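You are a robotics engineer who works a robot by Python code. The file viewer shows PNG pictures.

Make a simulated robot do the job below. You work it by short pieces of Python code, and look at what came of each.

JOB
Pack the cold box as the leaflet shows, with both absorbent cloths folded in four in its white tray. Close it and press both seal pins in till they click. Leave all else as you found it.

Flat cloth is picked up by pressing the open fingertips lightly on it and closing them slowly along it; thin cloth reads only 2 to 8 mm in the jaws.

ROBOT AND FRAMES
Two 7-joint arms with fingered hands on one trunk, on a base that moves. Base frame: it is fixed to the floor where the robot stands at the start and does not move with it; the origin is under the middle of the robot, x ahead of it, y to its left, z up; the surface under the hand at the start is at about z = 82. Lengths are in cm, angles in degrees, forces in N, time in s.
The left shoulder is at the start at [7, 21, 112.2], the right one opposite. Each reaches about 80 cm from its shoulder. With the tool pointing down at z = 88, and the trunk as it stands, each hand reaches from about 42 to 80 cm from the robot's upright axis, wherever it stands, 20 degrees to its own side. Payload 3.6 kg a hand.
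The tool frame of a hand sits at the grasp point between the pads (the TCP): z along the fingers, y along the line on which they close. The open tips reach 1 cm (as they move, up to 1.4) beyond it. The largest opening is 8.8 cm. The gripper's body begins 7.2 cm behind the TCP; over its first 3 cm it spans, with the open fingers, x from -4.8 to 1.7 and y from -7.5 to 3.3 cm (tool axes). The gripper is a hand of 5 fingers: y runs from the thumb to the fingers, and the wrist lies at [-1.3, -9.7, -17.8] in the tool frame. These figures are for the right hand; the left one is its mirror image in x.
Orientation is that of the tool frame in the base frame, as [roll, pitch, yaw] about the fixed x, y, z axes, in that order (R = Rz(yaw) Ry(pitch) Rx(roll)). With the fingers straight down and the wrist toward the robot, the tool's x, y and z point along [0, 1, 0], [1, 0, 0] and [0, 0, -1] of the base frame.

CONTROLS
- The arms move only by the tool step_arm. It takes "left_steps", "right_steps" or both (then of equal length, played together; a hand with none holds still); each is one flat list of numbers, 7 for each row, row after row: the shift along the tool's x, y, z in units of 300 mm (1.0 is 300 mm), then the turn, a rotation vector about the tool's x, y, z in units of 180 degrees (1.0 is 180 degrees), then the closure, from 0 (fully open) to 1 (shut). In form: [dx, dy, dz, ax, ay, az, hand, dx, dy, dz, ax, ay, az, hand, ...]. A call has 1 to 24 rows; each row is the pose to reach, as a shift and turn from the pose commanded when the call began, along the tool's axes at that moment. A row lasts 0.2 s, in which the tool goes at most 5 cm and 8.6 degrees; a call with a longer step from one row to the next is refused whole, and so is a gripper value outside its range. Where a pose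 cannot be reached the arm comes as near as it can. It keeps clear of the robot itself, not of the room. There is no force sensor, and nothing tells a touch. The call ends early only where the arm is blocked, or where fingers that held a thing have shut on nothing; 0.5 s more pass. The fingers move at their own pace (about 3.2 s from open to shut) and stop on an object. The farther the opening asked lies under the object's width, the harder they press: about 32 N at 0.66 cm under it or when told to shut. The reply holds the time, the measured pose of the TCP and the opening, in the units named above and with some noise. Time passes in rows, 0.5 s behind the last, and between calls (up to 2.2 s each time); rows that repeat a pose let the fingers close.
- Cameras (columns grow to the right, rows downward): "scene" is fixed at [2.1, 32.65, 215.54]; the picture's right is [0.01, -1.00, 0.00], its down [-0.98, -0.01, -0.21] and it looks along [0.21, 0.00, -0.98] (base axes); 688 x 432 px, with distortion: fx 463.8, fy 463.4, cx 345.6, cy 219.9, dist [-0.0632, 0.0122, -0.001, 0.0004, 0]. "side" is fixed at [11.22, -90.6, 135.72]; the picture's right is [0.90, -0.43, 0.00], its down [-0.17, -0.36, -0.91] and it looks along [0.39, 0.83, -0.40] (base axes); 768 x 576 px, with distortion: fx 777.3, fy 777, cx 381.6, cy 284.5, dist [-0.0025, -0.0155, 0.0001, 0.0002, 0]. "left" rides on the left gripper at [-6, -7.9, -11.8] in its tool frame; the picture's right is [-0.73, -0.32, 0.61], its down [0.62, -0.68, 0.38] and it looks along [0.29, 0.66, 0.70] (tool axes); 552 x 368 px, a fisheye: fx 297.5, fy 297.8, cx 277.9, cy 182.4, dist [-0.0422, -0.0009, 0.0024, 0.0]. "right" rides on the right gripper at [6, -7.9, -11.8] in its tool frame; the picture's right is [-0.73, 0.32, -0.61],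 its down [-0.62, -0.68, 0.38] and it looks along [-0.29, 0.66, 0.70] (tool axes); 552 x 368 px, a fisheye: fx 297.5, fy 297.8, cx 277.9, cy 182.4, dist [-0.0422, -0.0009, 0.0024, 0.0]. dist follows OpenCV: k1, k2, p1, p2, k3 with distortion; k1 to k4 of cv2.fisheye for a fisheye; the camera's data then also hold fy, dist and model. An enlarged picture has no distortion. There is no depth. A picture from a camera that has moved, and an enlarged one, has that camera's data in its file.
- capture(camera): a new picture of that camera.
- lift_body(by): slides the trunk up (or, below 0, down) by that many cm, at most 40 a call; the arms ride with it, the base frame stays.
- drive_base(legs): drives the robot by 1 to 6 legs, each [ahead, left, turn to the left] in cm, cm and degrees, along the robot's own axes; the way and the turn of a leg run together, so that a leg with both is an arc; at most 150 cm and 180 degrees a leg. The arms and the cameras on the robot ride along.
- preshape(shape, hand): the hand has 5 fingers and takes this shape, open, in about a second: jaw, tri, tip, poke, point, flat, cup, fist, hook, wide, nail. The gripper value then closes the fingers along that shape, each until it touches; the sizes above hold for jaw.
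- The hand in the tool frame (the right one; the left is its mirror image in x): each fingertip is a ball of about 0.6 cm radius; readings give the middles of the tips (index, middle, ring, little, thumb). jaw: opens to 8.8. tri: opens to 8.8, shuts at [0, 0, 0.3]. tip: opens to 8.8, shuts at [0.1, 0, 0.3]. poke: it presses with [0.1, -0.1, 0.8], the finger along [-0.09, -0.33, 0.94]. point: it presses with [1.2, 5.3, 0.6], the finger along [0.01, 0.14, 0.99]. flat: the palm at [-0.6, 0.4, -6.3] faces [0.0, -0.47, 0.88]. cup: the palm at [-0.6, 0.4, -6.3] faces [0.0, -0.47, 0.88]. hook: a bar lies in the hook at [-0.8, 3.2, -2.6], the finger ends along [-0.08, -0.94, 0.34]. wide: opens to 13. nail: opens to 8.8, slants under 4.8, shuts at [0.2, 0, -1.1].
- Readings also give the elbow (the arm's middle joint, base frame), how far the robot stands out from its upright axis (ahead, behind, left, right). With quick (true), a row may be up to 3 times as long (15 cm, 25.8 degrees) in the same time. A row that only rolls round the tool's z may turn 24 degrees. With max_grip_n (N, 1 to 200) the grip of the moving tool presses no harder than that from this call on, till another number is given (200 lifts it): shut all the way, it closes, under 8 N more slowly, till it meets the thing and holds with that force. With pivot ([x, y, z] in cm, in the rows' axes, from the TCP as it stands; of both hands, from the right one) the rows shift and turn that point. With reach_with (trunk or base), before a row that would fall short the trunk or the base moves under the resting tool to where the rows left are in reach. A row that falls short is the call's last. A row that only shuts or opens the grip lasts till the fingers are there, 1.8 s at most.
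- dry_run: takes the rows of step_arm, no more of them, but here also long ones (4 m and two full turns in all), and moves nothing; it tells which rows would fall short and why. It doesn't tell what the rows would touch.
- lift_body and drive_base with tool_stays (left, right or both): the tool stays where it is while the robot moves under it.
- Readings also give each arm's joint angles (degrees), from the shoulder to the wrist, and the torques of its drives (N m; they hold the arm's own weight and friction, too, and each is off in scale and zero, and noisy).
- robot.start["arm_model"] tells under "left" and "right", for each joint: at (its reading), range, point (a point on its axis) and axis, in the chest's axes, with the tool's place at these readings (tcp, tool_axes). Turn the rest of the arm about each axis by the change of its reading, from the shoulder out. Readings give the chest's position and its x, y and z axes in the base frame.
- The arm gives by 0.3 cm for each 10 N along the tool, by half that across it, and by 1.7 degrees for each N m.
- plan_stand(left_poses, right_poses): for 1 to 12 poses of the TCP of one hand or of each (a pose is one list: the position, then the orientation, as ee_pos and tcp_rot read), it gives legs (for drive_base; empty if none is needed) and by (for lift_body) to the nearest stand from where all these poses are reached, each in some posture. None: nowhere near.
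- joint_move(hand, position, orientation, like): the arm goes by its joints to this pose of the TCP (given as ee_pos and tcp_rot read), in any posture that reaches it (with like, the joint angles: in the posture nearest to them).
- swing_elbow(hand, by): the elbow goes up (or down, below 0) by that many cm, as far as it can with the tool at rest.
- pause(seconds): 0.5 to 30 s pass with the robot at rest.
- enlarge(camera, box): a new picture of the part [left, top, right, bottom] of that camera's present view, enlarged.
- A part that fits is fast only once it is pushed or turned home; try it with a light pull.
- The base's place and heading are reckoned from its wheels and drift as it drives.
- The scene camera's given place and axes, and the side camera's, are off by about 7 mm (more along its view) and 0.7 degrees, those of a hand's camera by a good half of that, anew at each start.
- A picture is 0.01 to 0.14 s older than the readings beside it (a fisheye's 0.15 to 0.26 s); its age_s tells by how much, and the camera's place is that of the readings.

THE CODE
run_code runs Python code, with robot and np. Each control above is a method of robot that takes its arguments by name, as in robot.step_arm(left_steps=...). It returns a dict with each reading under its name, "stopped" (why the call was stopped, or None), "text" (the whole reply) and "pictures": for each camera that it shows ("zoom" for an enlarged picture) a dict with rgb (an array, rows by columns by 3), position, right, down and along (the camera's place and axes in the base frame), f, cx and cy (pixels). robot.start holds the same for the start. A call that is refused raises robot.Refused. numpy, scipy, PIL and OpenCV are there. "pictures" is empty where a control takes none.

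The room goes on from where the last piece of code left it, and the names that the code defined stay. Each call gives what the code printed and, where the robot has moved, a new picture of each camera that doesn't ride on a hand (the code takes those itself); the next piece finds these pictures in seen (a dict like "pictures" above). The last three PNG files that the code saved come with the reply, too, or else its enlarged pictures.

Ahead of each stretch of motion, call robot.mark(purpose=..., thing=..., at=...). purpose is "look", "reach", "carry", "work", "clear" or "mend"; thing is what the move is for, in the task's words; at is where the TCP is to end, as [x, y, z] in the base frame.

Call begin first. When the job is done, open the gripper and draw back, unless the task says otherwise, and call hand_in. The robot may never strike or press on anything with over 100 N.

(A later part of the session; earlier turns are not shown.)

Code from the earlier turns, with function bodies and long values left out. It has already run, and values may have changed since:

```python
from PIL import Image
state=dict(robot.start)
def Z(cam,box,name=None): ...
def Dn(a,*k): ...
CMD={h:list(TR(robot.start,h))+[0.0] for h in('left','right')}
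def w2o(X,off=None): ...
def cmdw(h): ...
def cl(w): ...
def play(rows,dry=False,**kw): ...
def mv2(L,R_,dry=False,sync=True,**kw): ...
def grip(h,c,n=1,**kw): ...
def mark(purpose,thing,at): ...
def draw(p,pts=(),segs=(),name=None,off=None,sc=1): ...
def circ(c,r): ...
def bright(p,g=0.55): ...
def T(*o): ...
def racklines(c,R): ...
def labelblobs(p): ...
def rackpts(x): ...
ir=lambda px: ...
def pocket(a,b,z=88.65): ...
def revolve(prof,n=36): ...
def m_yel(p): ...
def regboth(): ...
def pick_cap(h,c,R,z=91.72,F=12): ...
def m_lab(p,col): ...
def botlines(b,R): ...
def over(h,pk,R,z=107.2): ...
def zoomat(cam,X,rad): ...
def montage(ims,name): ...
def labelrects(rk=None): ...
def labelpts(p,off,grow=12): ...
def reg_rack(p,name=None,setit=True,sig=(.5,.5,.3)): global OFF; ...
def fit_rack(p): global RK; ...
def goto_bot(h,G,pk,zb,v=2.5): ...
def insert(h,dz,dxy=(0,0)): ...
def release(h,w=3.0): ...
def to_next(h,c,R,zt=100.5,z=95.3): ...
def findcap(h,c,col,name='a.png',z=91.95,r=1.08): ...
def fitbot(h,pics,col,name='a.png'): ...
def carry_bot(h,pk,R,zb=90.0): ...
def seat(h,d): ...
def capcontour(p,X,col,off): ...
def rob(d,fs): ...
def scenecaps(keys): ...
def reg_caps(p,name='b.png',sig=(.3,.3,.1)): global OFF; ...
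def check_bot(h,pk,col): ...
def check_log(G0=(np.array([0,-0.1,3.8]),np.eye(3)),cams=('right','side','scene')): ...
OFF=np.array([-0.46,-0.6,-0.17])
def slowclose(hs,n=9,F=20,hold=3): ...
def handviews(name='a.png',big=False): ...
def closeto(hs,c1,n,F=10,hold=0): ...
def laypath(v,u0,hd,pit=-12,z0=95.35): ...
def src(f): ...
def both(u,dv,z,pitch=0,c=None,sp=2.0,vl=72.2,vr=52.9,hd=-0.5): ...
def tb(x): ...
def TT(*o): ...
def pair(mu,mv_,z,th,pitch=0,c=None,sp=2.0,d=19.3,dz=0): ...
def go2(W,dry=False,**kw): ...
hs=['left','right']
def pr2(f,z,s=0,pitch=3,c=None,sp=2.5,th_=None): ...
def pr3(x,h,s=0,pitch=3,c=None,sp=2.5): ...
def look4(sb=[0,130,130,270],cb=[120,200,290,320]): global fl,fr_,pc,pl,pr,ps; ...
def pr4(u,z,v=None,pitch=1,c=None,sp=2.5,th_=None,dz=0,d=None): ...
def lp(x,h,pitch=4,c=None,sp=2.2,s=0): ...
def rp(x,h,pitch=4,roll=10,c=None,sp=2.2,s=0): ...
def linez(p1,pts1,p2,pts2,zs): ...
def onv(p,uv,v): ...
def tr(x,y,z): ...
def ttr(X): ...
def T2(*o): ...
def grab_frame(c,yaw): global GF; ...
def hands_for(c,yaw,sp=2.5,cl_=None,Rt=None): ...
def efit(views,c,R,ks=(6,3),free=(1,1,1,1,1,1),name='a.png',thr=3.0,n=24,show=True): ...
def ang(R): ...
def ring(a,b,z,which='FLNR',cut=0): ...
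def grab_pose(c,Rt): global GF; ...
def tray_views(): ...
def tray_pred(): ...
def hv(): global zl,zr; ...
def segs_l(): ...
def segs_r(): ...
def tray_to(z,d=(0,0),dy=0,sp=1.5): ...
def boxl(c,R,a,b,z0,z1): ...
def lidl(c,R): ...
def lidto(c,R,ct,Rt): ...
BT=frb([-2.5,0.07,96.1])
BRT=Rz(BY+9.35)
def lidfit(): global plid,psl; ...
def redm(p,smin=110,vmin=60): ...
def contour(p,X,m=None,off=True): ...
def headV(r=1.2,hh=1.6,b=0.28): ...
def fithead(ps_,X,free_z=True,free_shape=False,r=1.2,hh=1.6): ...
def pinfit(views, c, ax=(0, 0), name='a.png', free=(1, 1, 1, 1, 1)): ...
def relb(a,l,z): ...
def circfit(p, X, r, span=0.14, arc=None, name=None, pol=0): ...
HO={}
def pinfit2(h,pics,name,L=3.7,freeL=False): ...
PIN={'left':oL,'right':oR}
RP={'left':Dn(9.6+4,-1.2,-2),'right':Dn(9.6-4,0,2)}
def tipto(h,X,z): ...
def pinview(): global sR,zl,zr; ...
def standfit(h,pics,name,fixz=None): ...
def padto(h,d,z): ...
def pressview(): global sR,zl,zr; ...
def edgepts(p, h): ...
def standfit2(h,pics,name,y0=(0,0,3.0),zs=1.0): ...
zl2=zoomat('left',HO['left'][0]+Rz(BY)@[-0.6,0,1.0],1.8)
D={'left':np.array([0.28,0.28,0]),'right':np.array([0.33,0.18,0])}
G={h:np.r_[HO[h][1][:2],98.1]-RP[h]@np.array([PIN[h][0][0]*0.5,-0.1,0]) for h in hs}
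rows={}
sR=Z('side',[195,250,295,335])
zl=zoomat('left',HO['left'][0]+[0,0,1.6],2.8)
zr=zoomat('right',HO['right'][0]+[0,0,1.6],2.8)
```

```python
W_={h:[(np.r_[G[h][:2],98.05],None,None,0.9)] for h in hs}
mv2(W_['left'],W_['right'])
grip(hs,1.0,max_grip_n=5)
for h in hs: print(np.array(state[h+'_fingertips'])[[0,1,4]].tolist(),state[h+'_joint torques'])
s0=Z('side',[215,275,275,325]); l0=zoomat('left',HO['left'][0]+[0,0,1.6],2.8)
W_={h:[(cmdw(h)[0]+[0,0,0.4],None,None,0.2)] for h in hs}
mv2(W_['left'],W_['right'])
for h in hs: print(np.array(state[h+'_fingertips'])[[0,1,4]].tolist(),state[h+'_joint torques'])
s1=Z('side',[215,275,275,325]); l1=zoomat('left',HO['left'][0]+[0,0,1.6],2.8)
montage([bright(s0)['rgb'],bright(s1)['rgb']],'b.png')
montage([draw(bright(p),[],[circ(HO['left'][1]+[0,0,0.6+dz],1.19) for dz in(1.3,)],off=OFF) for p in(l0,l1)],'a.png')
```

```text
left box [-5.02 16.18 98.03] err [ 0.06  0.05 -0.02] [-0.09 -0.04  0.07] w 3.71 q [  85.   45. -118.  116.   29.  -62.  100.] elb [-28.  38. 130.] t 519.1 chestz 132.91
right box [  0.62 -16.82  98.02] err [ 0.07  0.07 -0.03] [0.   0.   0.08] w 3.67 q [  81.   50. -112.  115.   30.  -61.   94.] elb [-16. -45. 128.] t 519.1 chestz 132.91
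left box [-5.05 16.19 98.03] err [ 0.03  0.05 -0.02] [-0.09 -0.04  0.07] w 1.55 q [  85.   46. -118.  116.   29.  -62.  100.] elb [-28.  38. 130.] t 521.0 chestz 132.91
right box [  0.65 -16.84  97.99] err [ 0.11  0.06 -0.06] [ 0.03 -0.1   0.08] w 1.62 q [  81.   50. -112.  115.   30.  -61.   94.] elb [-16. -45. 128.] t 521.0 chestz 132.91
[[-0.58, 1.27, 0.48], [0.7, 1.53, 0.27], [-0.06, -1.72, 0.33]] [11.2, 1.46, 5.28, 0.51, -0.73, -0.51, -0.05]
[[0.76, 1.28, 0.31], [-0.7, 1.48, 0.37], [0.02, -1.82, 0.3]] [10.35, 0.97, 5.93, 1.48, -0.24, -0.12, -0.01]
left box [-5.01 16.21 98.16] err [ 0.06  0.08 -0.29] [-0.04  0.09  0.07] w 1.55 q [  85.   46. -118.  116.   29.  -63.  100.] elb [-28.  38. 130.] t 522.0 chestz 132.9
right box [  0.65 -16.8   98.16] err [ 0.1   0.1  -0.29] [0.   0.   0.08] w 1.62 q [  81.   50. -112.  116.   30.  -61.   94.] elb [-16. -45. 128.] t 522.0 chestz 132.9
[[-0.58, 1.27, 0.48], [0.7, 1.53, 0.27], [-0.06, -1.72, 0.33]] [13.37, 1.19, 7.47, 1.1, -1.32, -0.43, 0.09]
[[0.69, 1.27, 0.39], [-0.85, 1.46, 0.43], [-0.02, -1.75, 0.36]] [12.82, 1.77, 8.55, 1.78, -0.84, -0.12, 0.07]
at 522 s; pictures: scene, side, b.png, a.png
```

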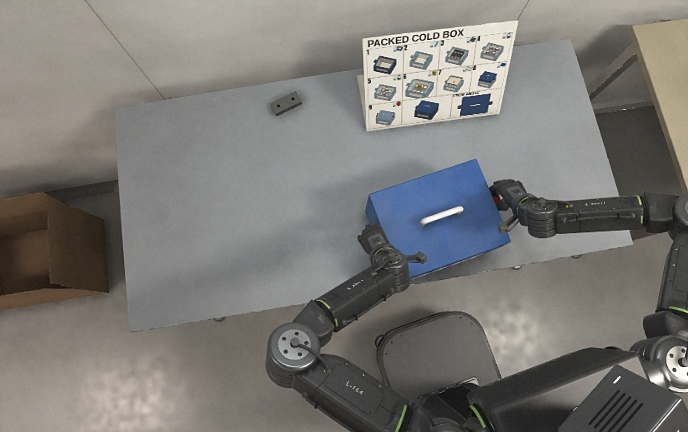

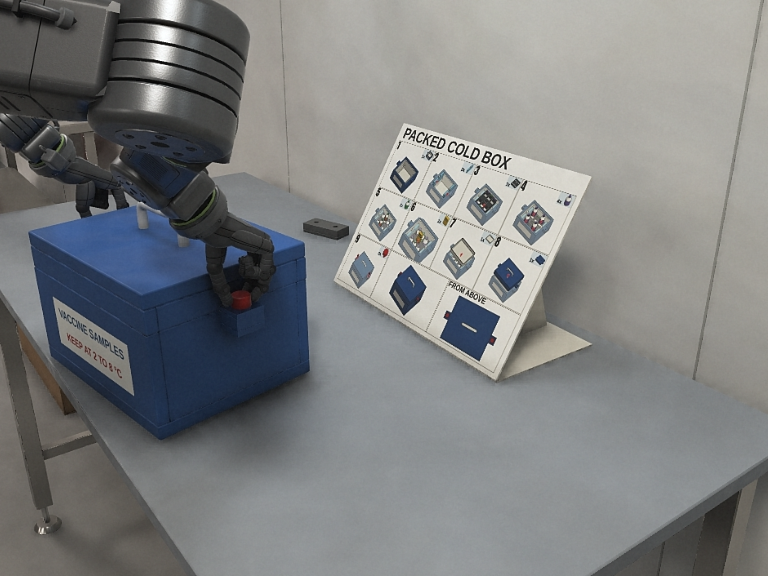

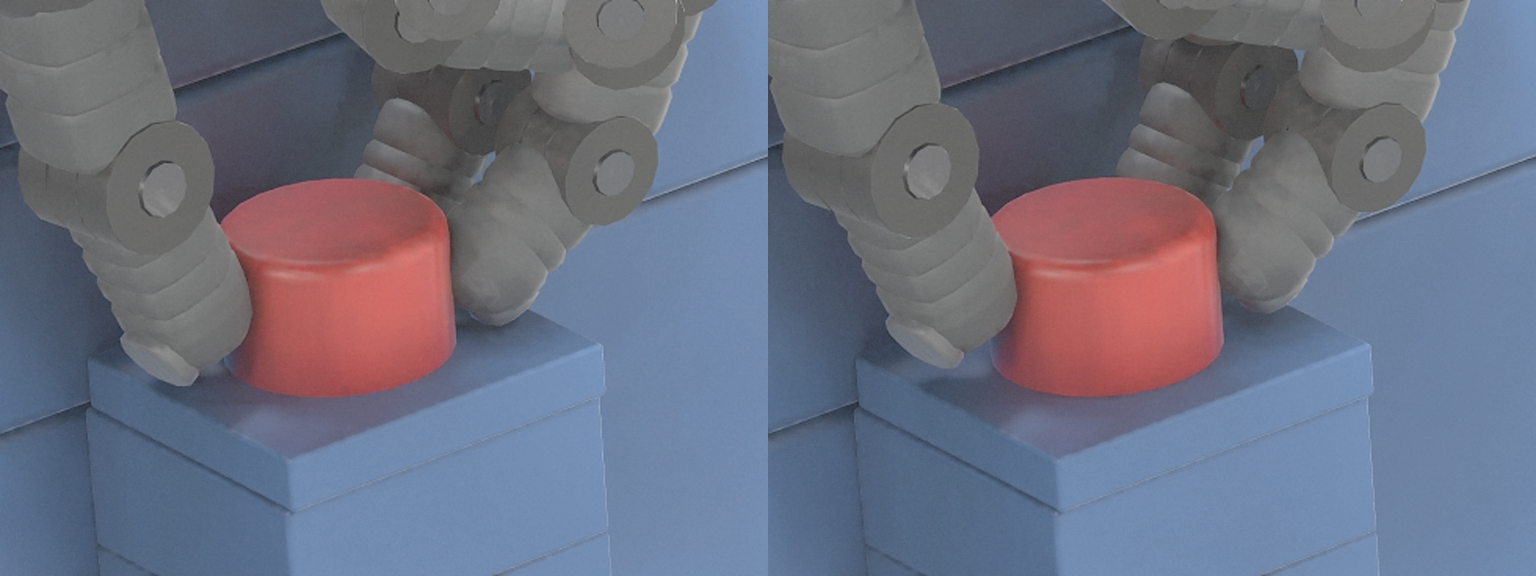

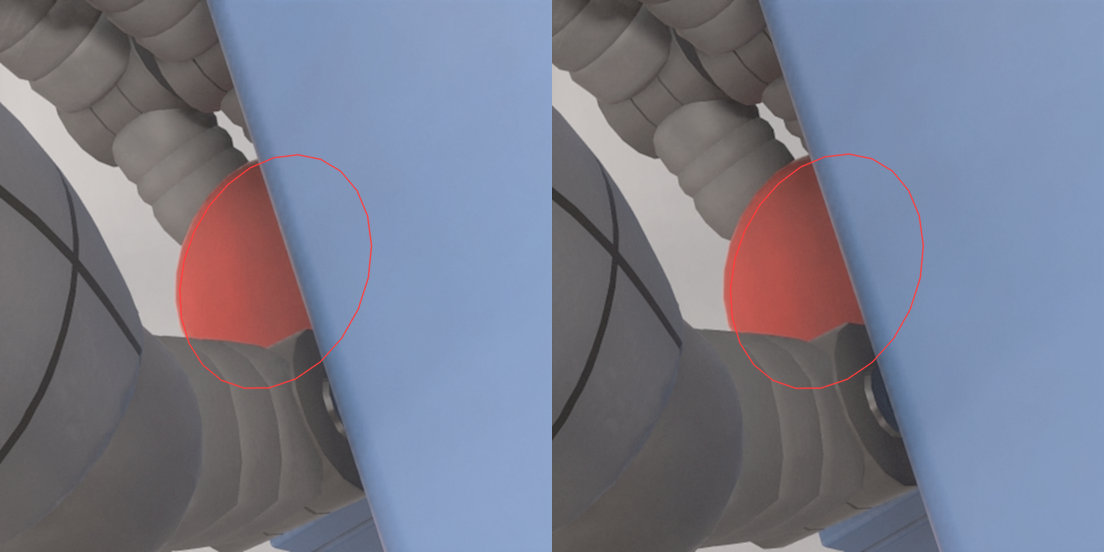

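```python
E={'left':BT+BRT@[-3,27,0],'right':BT+BRT@[-3,-27,0]}
for h in hs: E[h][2]=116
mark('clear','cold box',E['left'])
rows={h:[(w2o(cmdw(h)[0]+[0,0,-0.3]),CMD[h][1],cl(4.2))] for h in hs}
play(rows,max_grip_n=200)
W_={}
for h,s in(('left',1),('right',-1)):
    pc0,_=cmdw(h)
    W_[h]=[(pc0+BRT@[0,s*0.7,3.0],None,None,1.5),(pc0+BRT@[0,s*3,8],None,0.0,3.0),(E[h],Dn(9.4),0.0,3.6)]
r=mv2(W_['left'],W_['right'],dry=True)
if 'every row' in r['text']: mv2(W_['left'],W_['right'])
ps=Z('side',[15,150,365,445],'a.png'); pc=Z('scene',[345,145,535,290],'b.png')
zl=zoomat('left',HO['left'][0]+[0,0,0.8],4); zr=zoomat('right',HO['right'][0]+[0,0,0.8],4)
montage([draw(bright(p),[],[circ(HO[h][1]+[0,0,0.6+dz],1.19) for dz in(0,)],off=OFF) for h,p in(('left',zl),('right',zr))],'c.png')
```

```text
left box [-5.02 16.24 98.1 ] err [ 0.05  0.11 -0.05] [-0.09 -0.04  0.07] w 4.1 q [  85.   46. -118.  116.   29.  -62.  100.] elb [-28.  38. 130.] t 523.8 chestz 132.91
right box [  0.62 -16.84  98.1 ] err [ 0.08  0.05 -0.05] [ 0.03 -0.1   0.08] w 4.18 q [  81.   50. -112.  115.   30.  -61.   94.] elb [-16. -45. 128.] t 523.8 chestz 132.91
9 rows; every row is in reach
left fingertips at the last pose, as now bent (base frame): [[17.9, 33.8, 115.6], [17.4, 35.1, 115.6], [13.8, 35.3, 120.7], [13.5, 36.2, 121.4], [12.5, 32.6, 115.7]]
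right fingertips at the last pose, as now bent (base frame): [[36.0, -15.7, 115.6], [36.5, -17.0, 115.7], [33.9, -19.4, 120.7], [34.1, -20.4, 121.3], [31.1, -18.2, 115.7]]
left box [ -9.81  26.36 115.97] err [ 0.01  0.14 -0.03] [-0.13  0.06 -0.27] w 8.06 q [ 110.   75. -111.  130.   61.  -66.   62.] elb [-42.  45. 136.] t 526.2 chestz 133.15
right box [ -0.98 -26.98 115.99] err [ 0.07  0.09 -0.01] [ 0.13 -0.06  0.03] w 8.71 q [ 103.   76. -102.  130.   60.  -67.   60.] elb [-26. -54. 135.] t 526.2 chestz 133.15
at 527 s; pictures: scene, side, a.png, b.png, c.png
```

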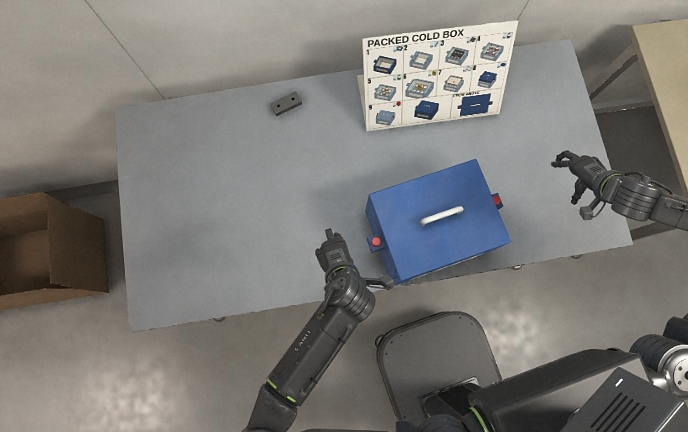

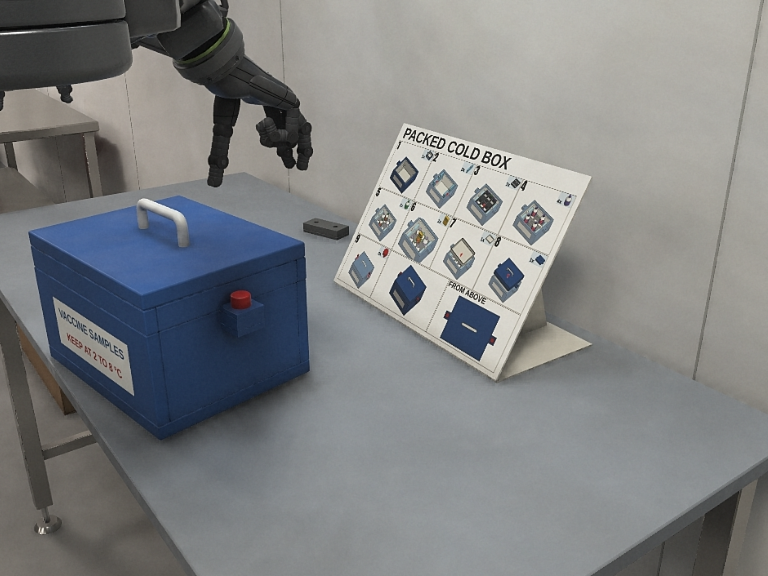

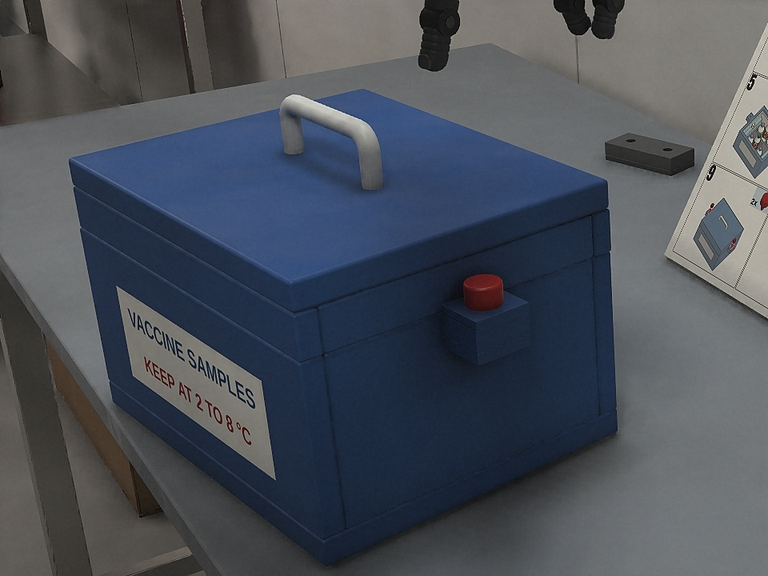

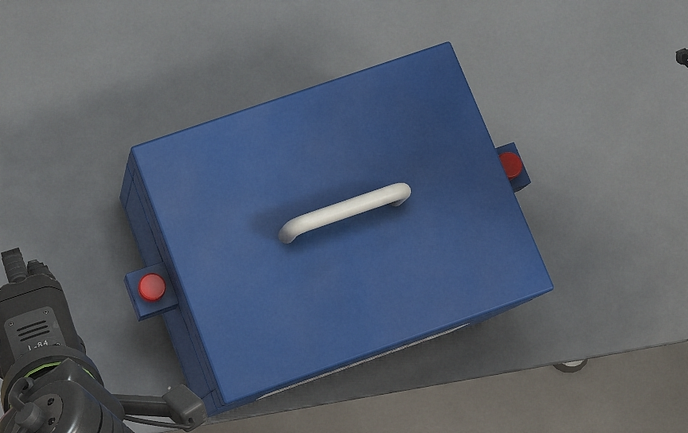

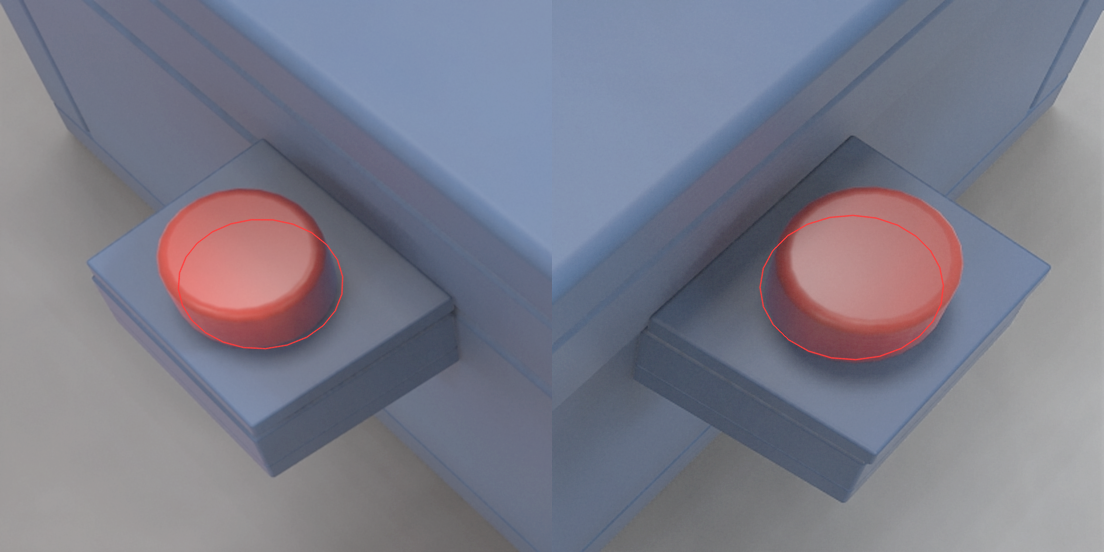

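Request:
hand_in()

```text
Handed in.
```

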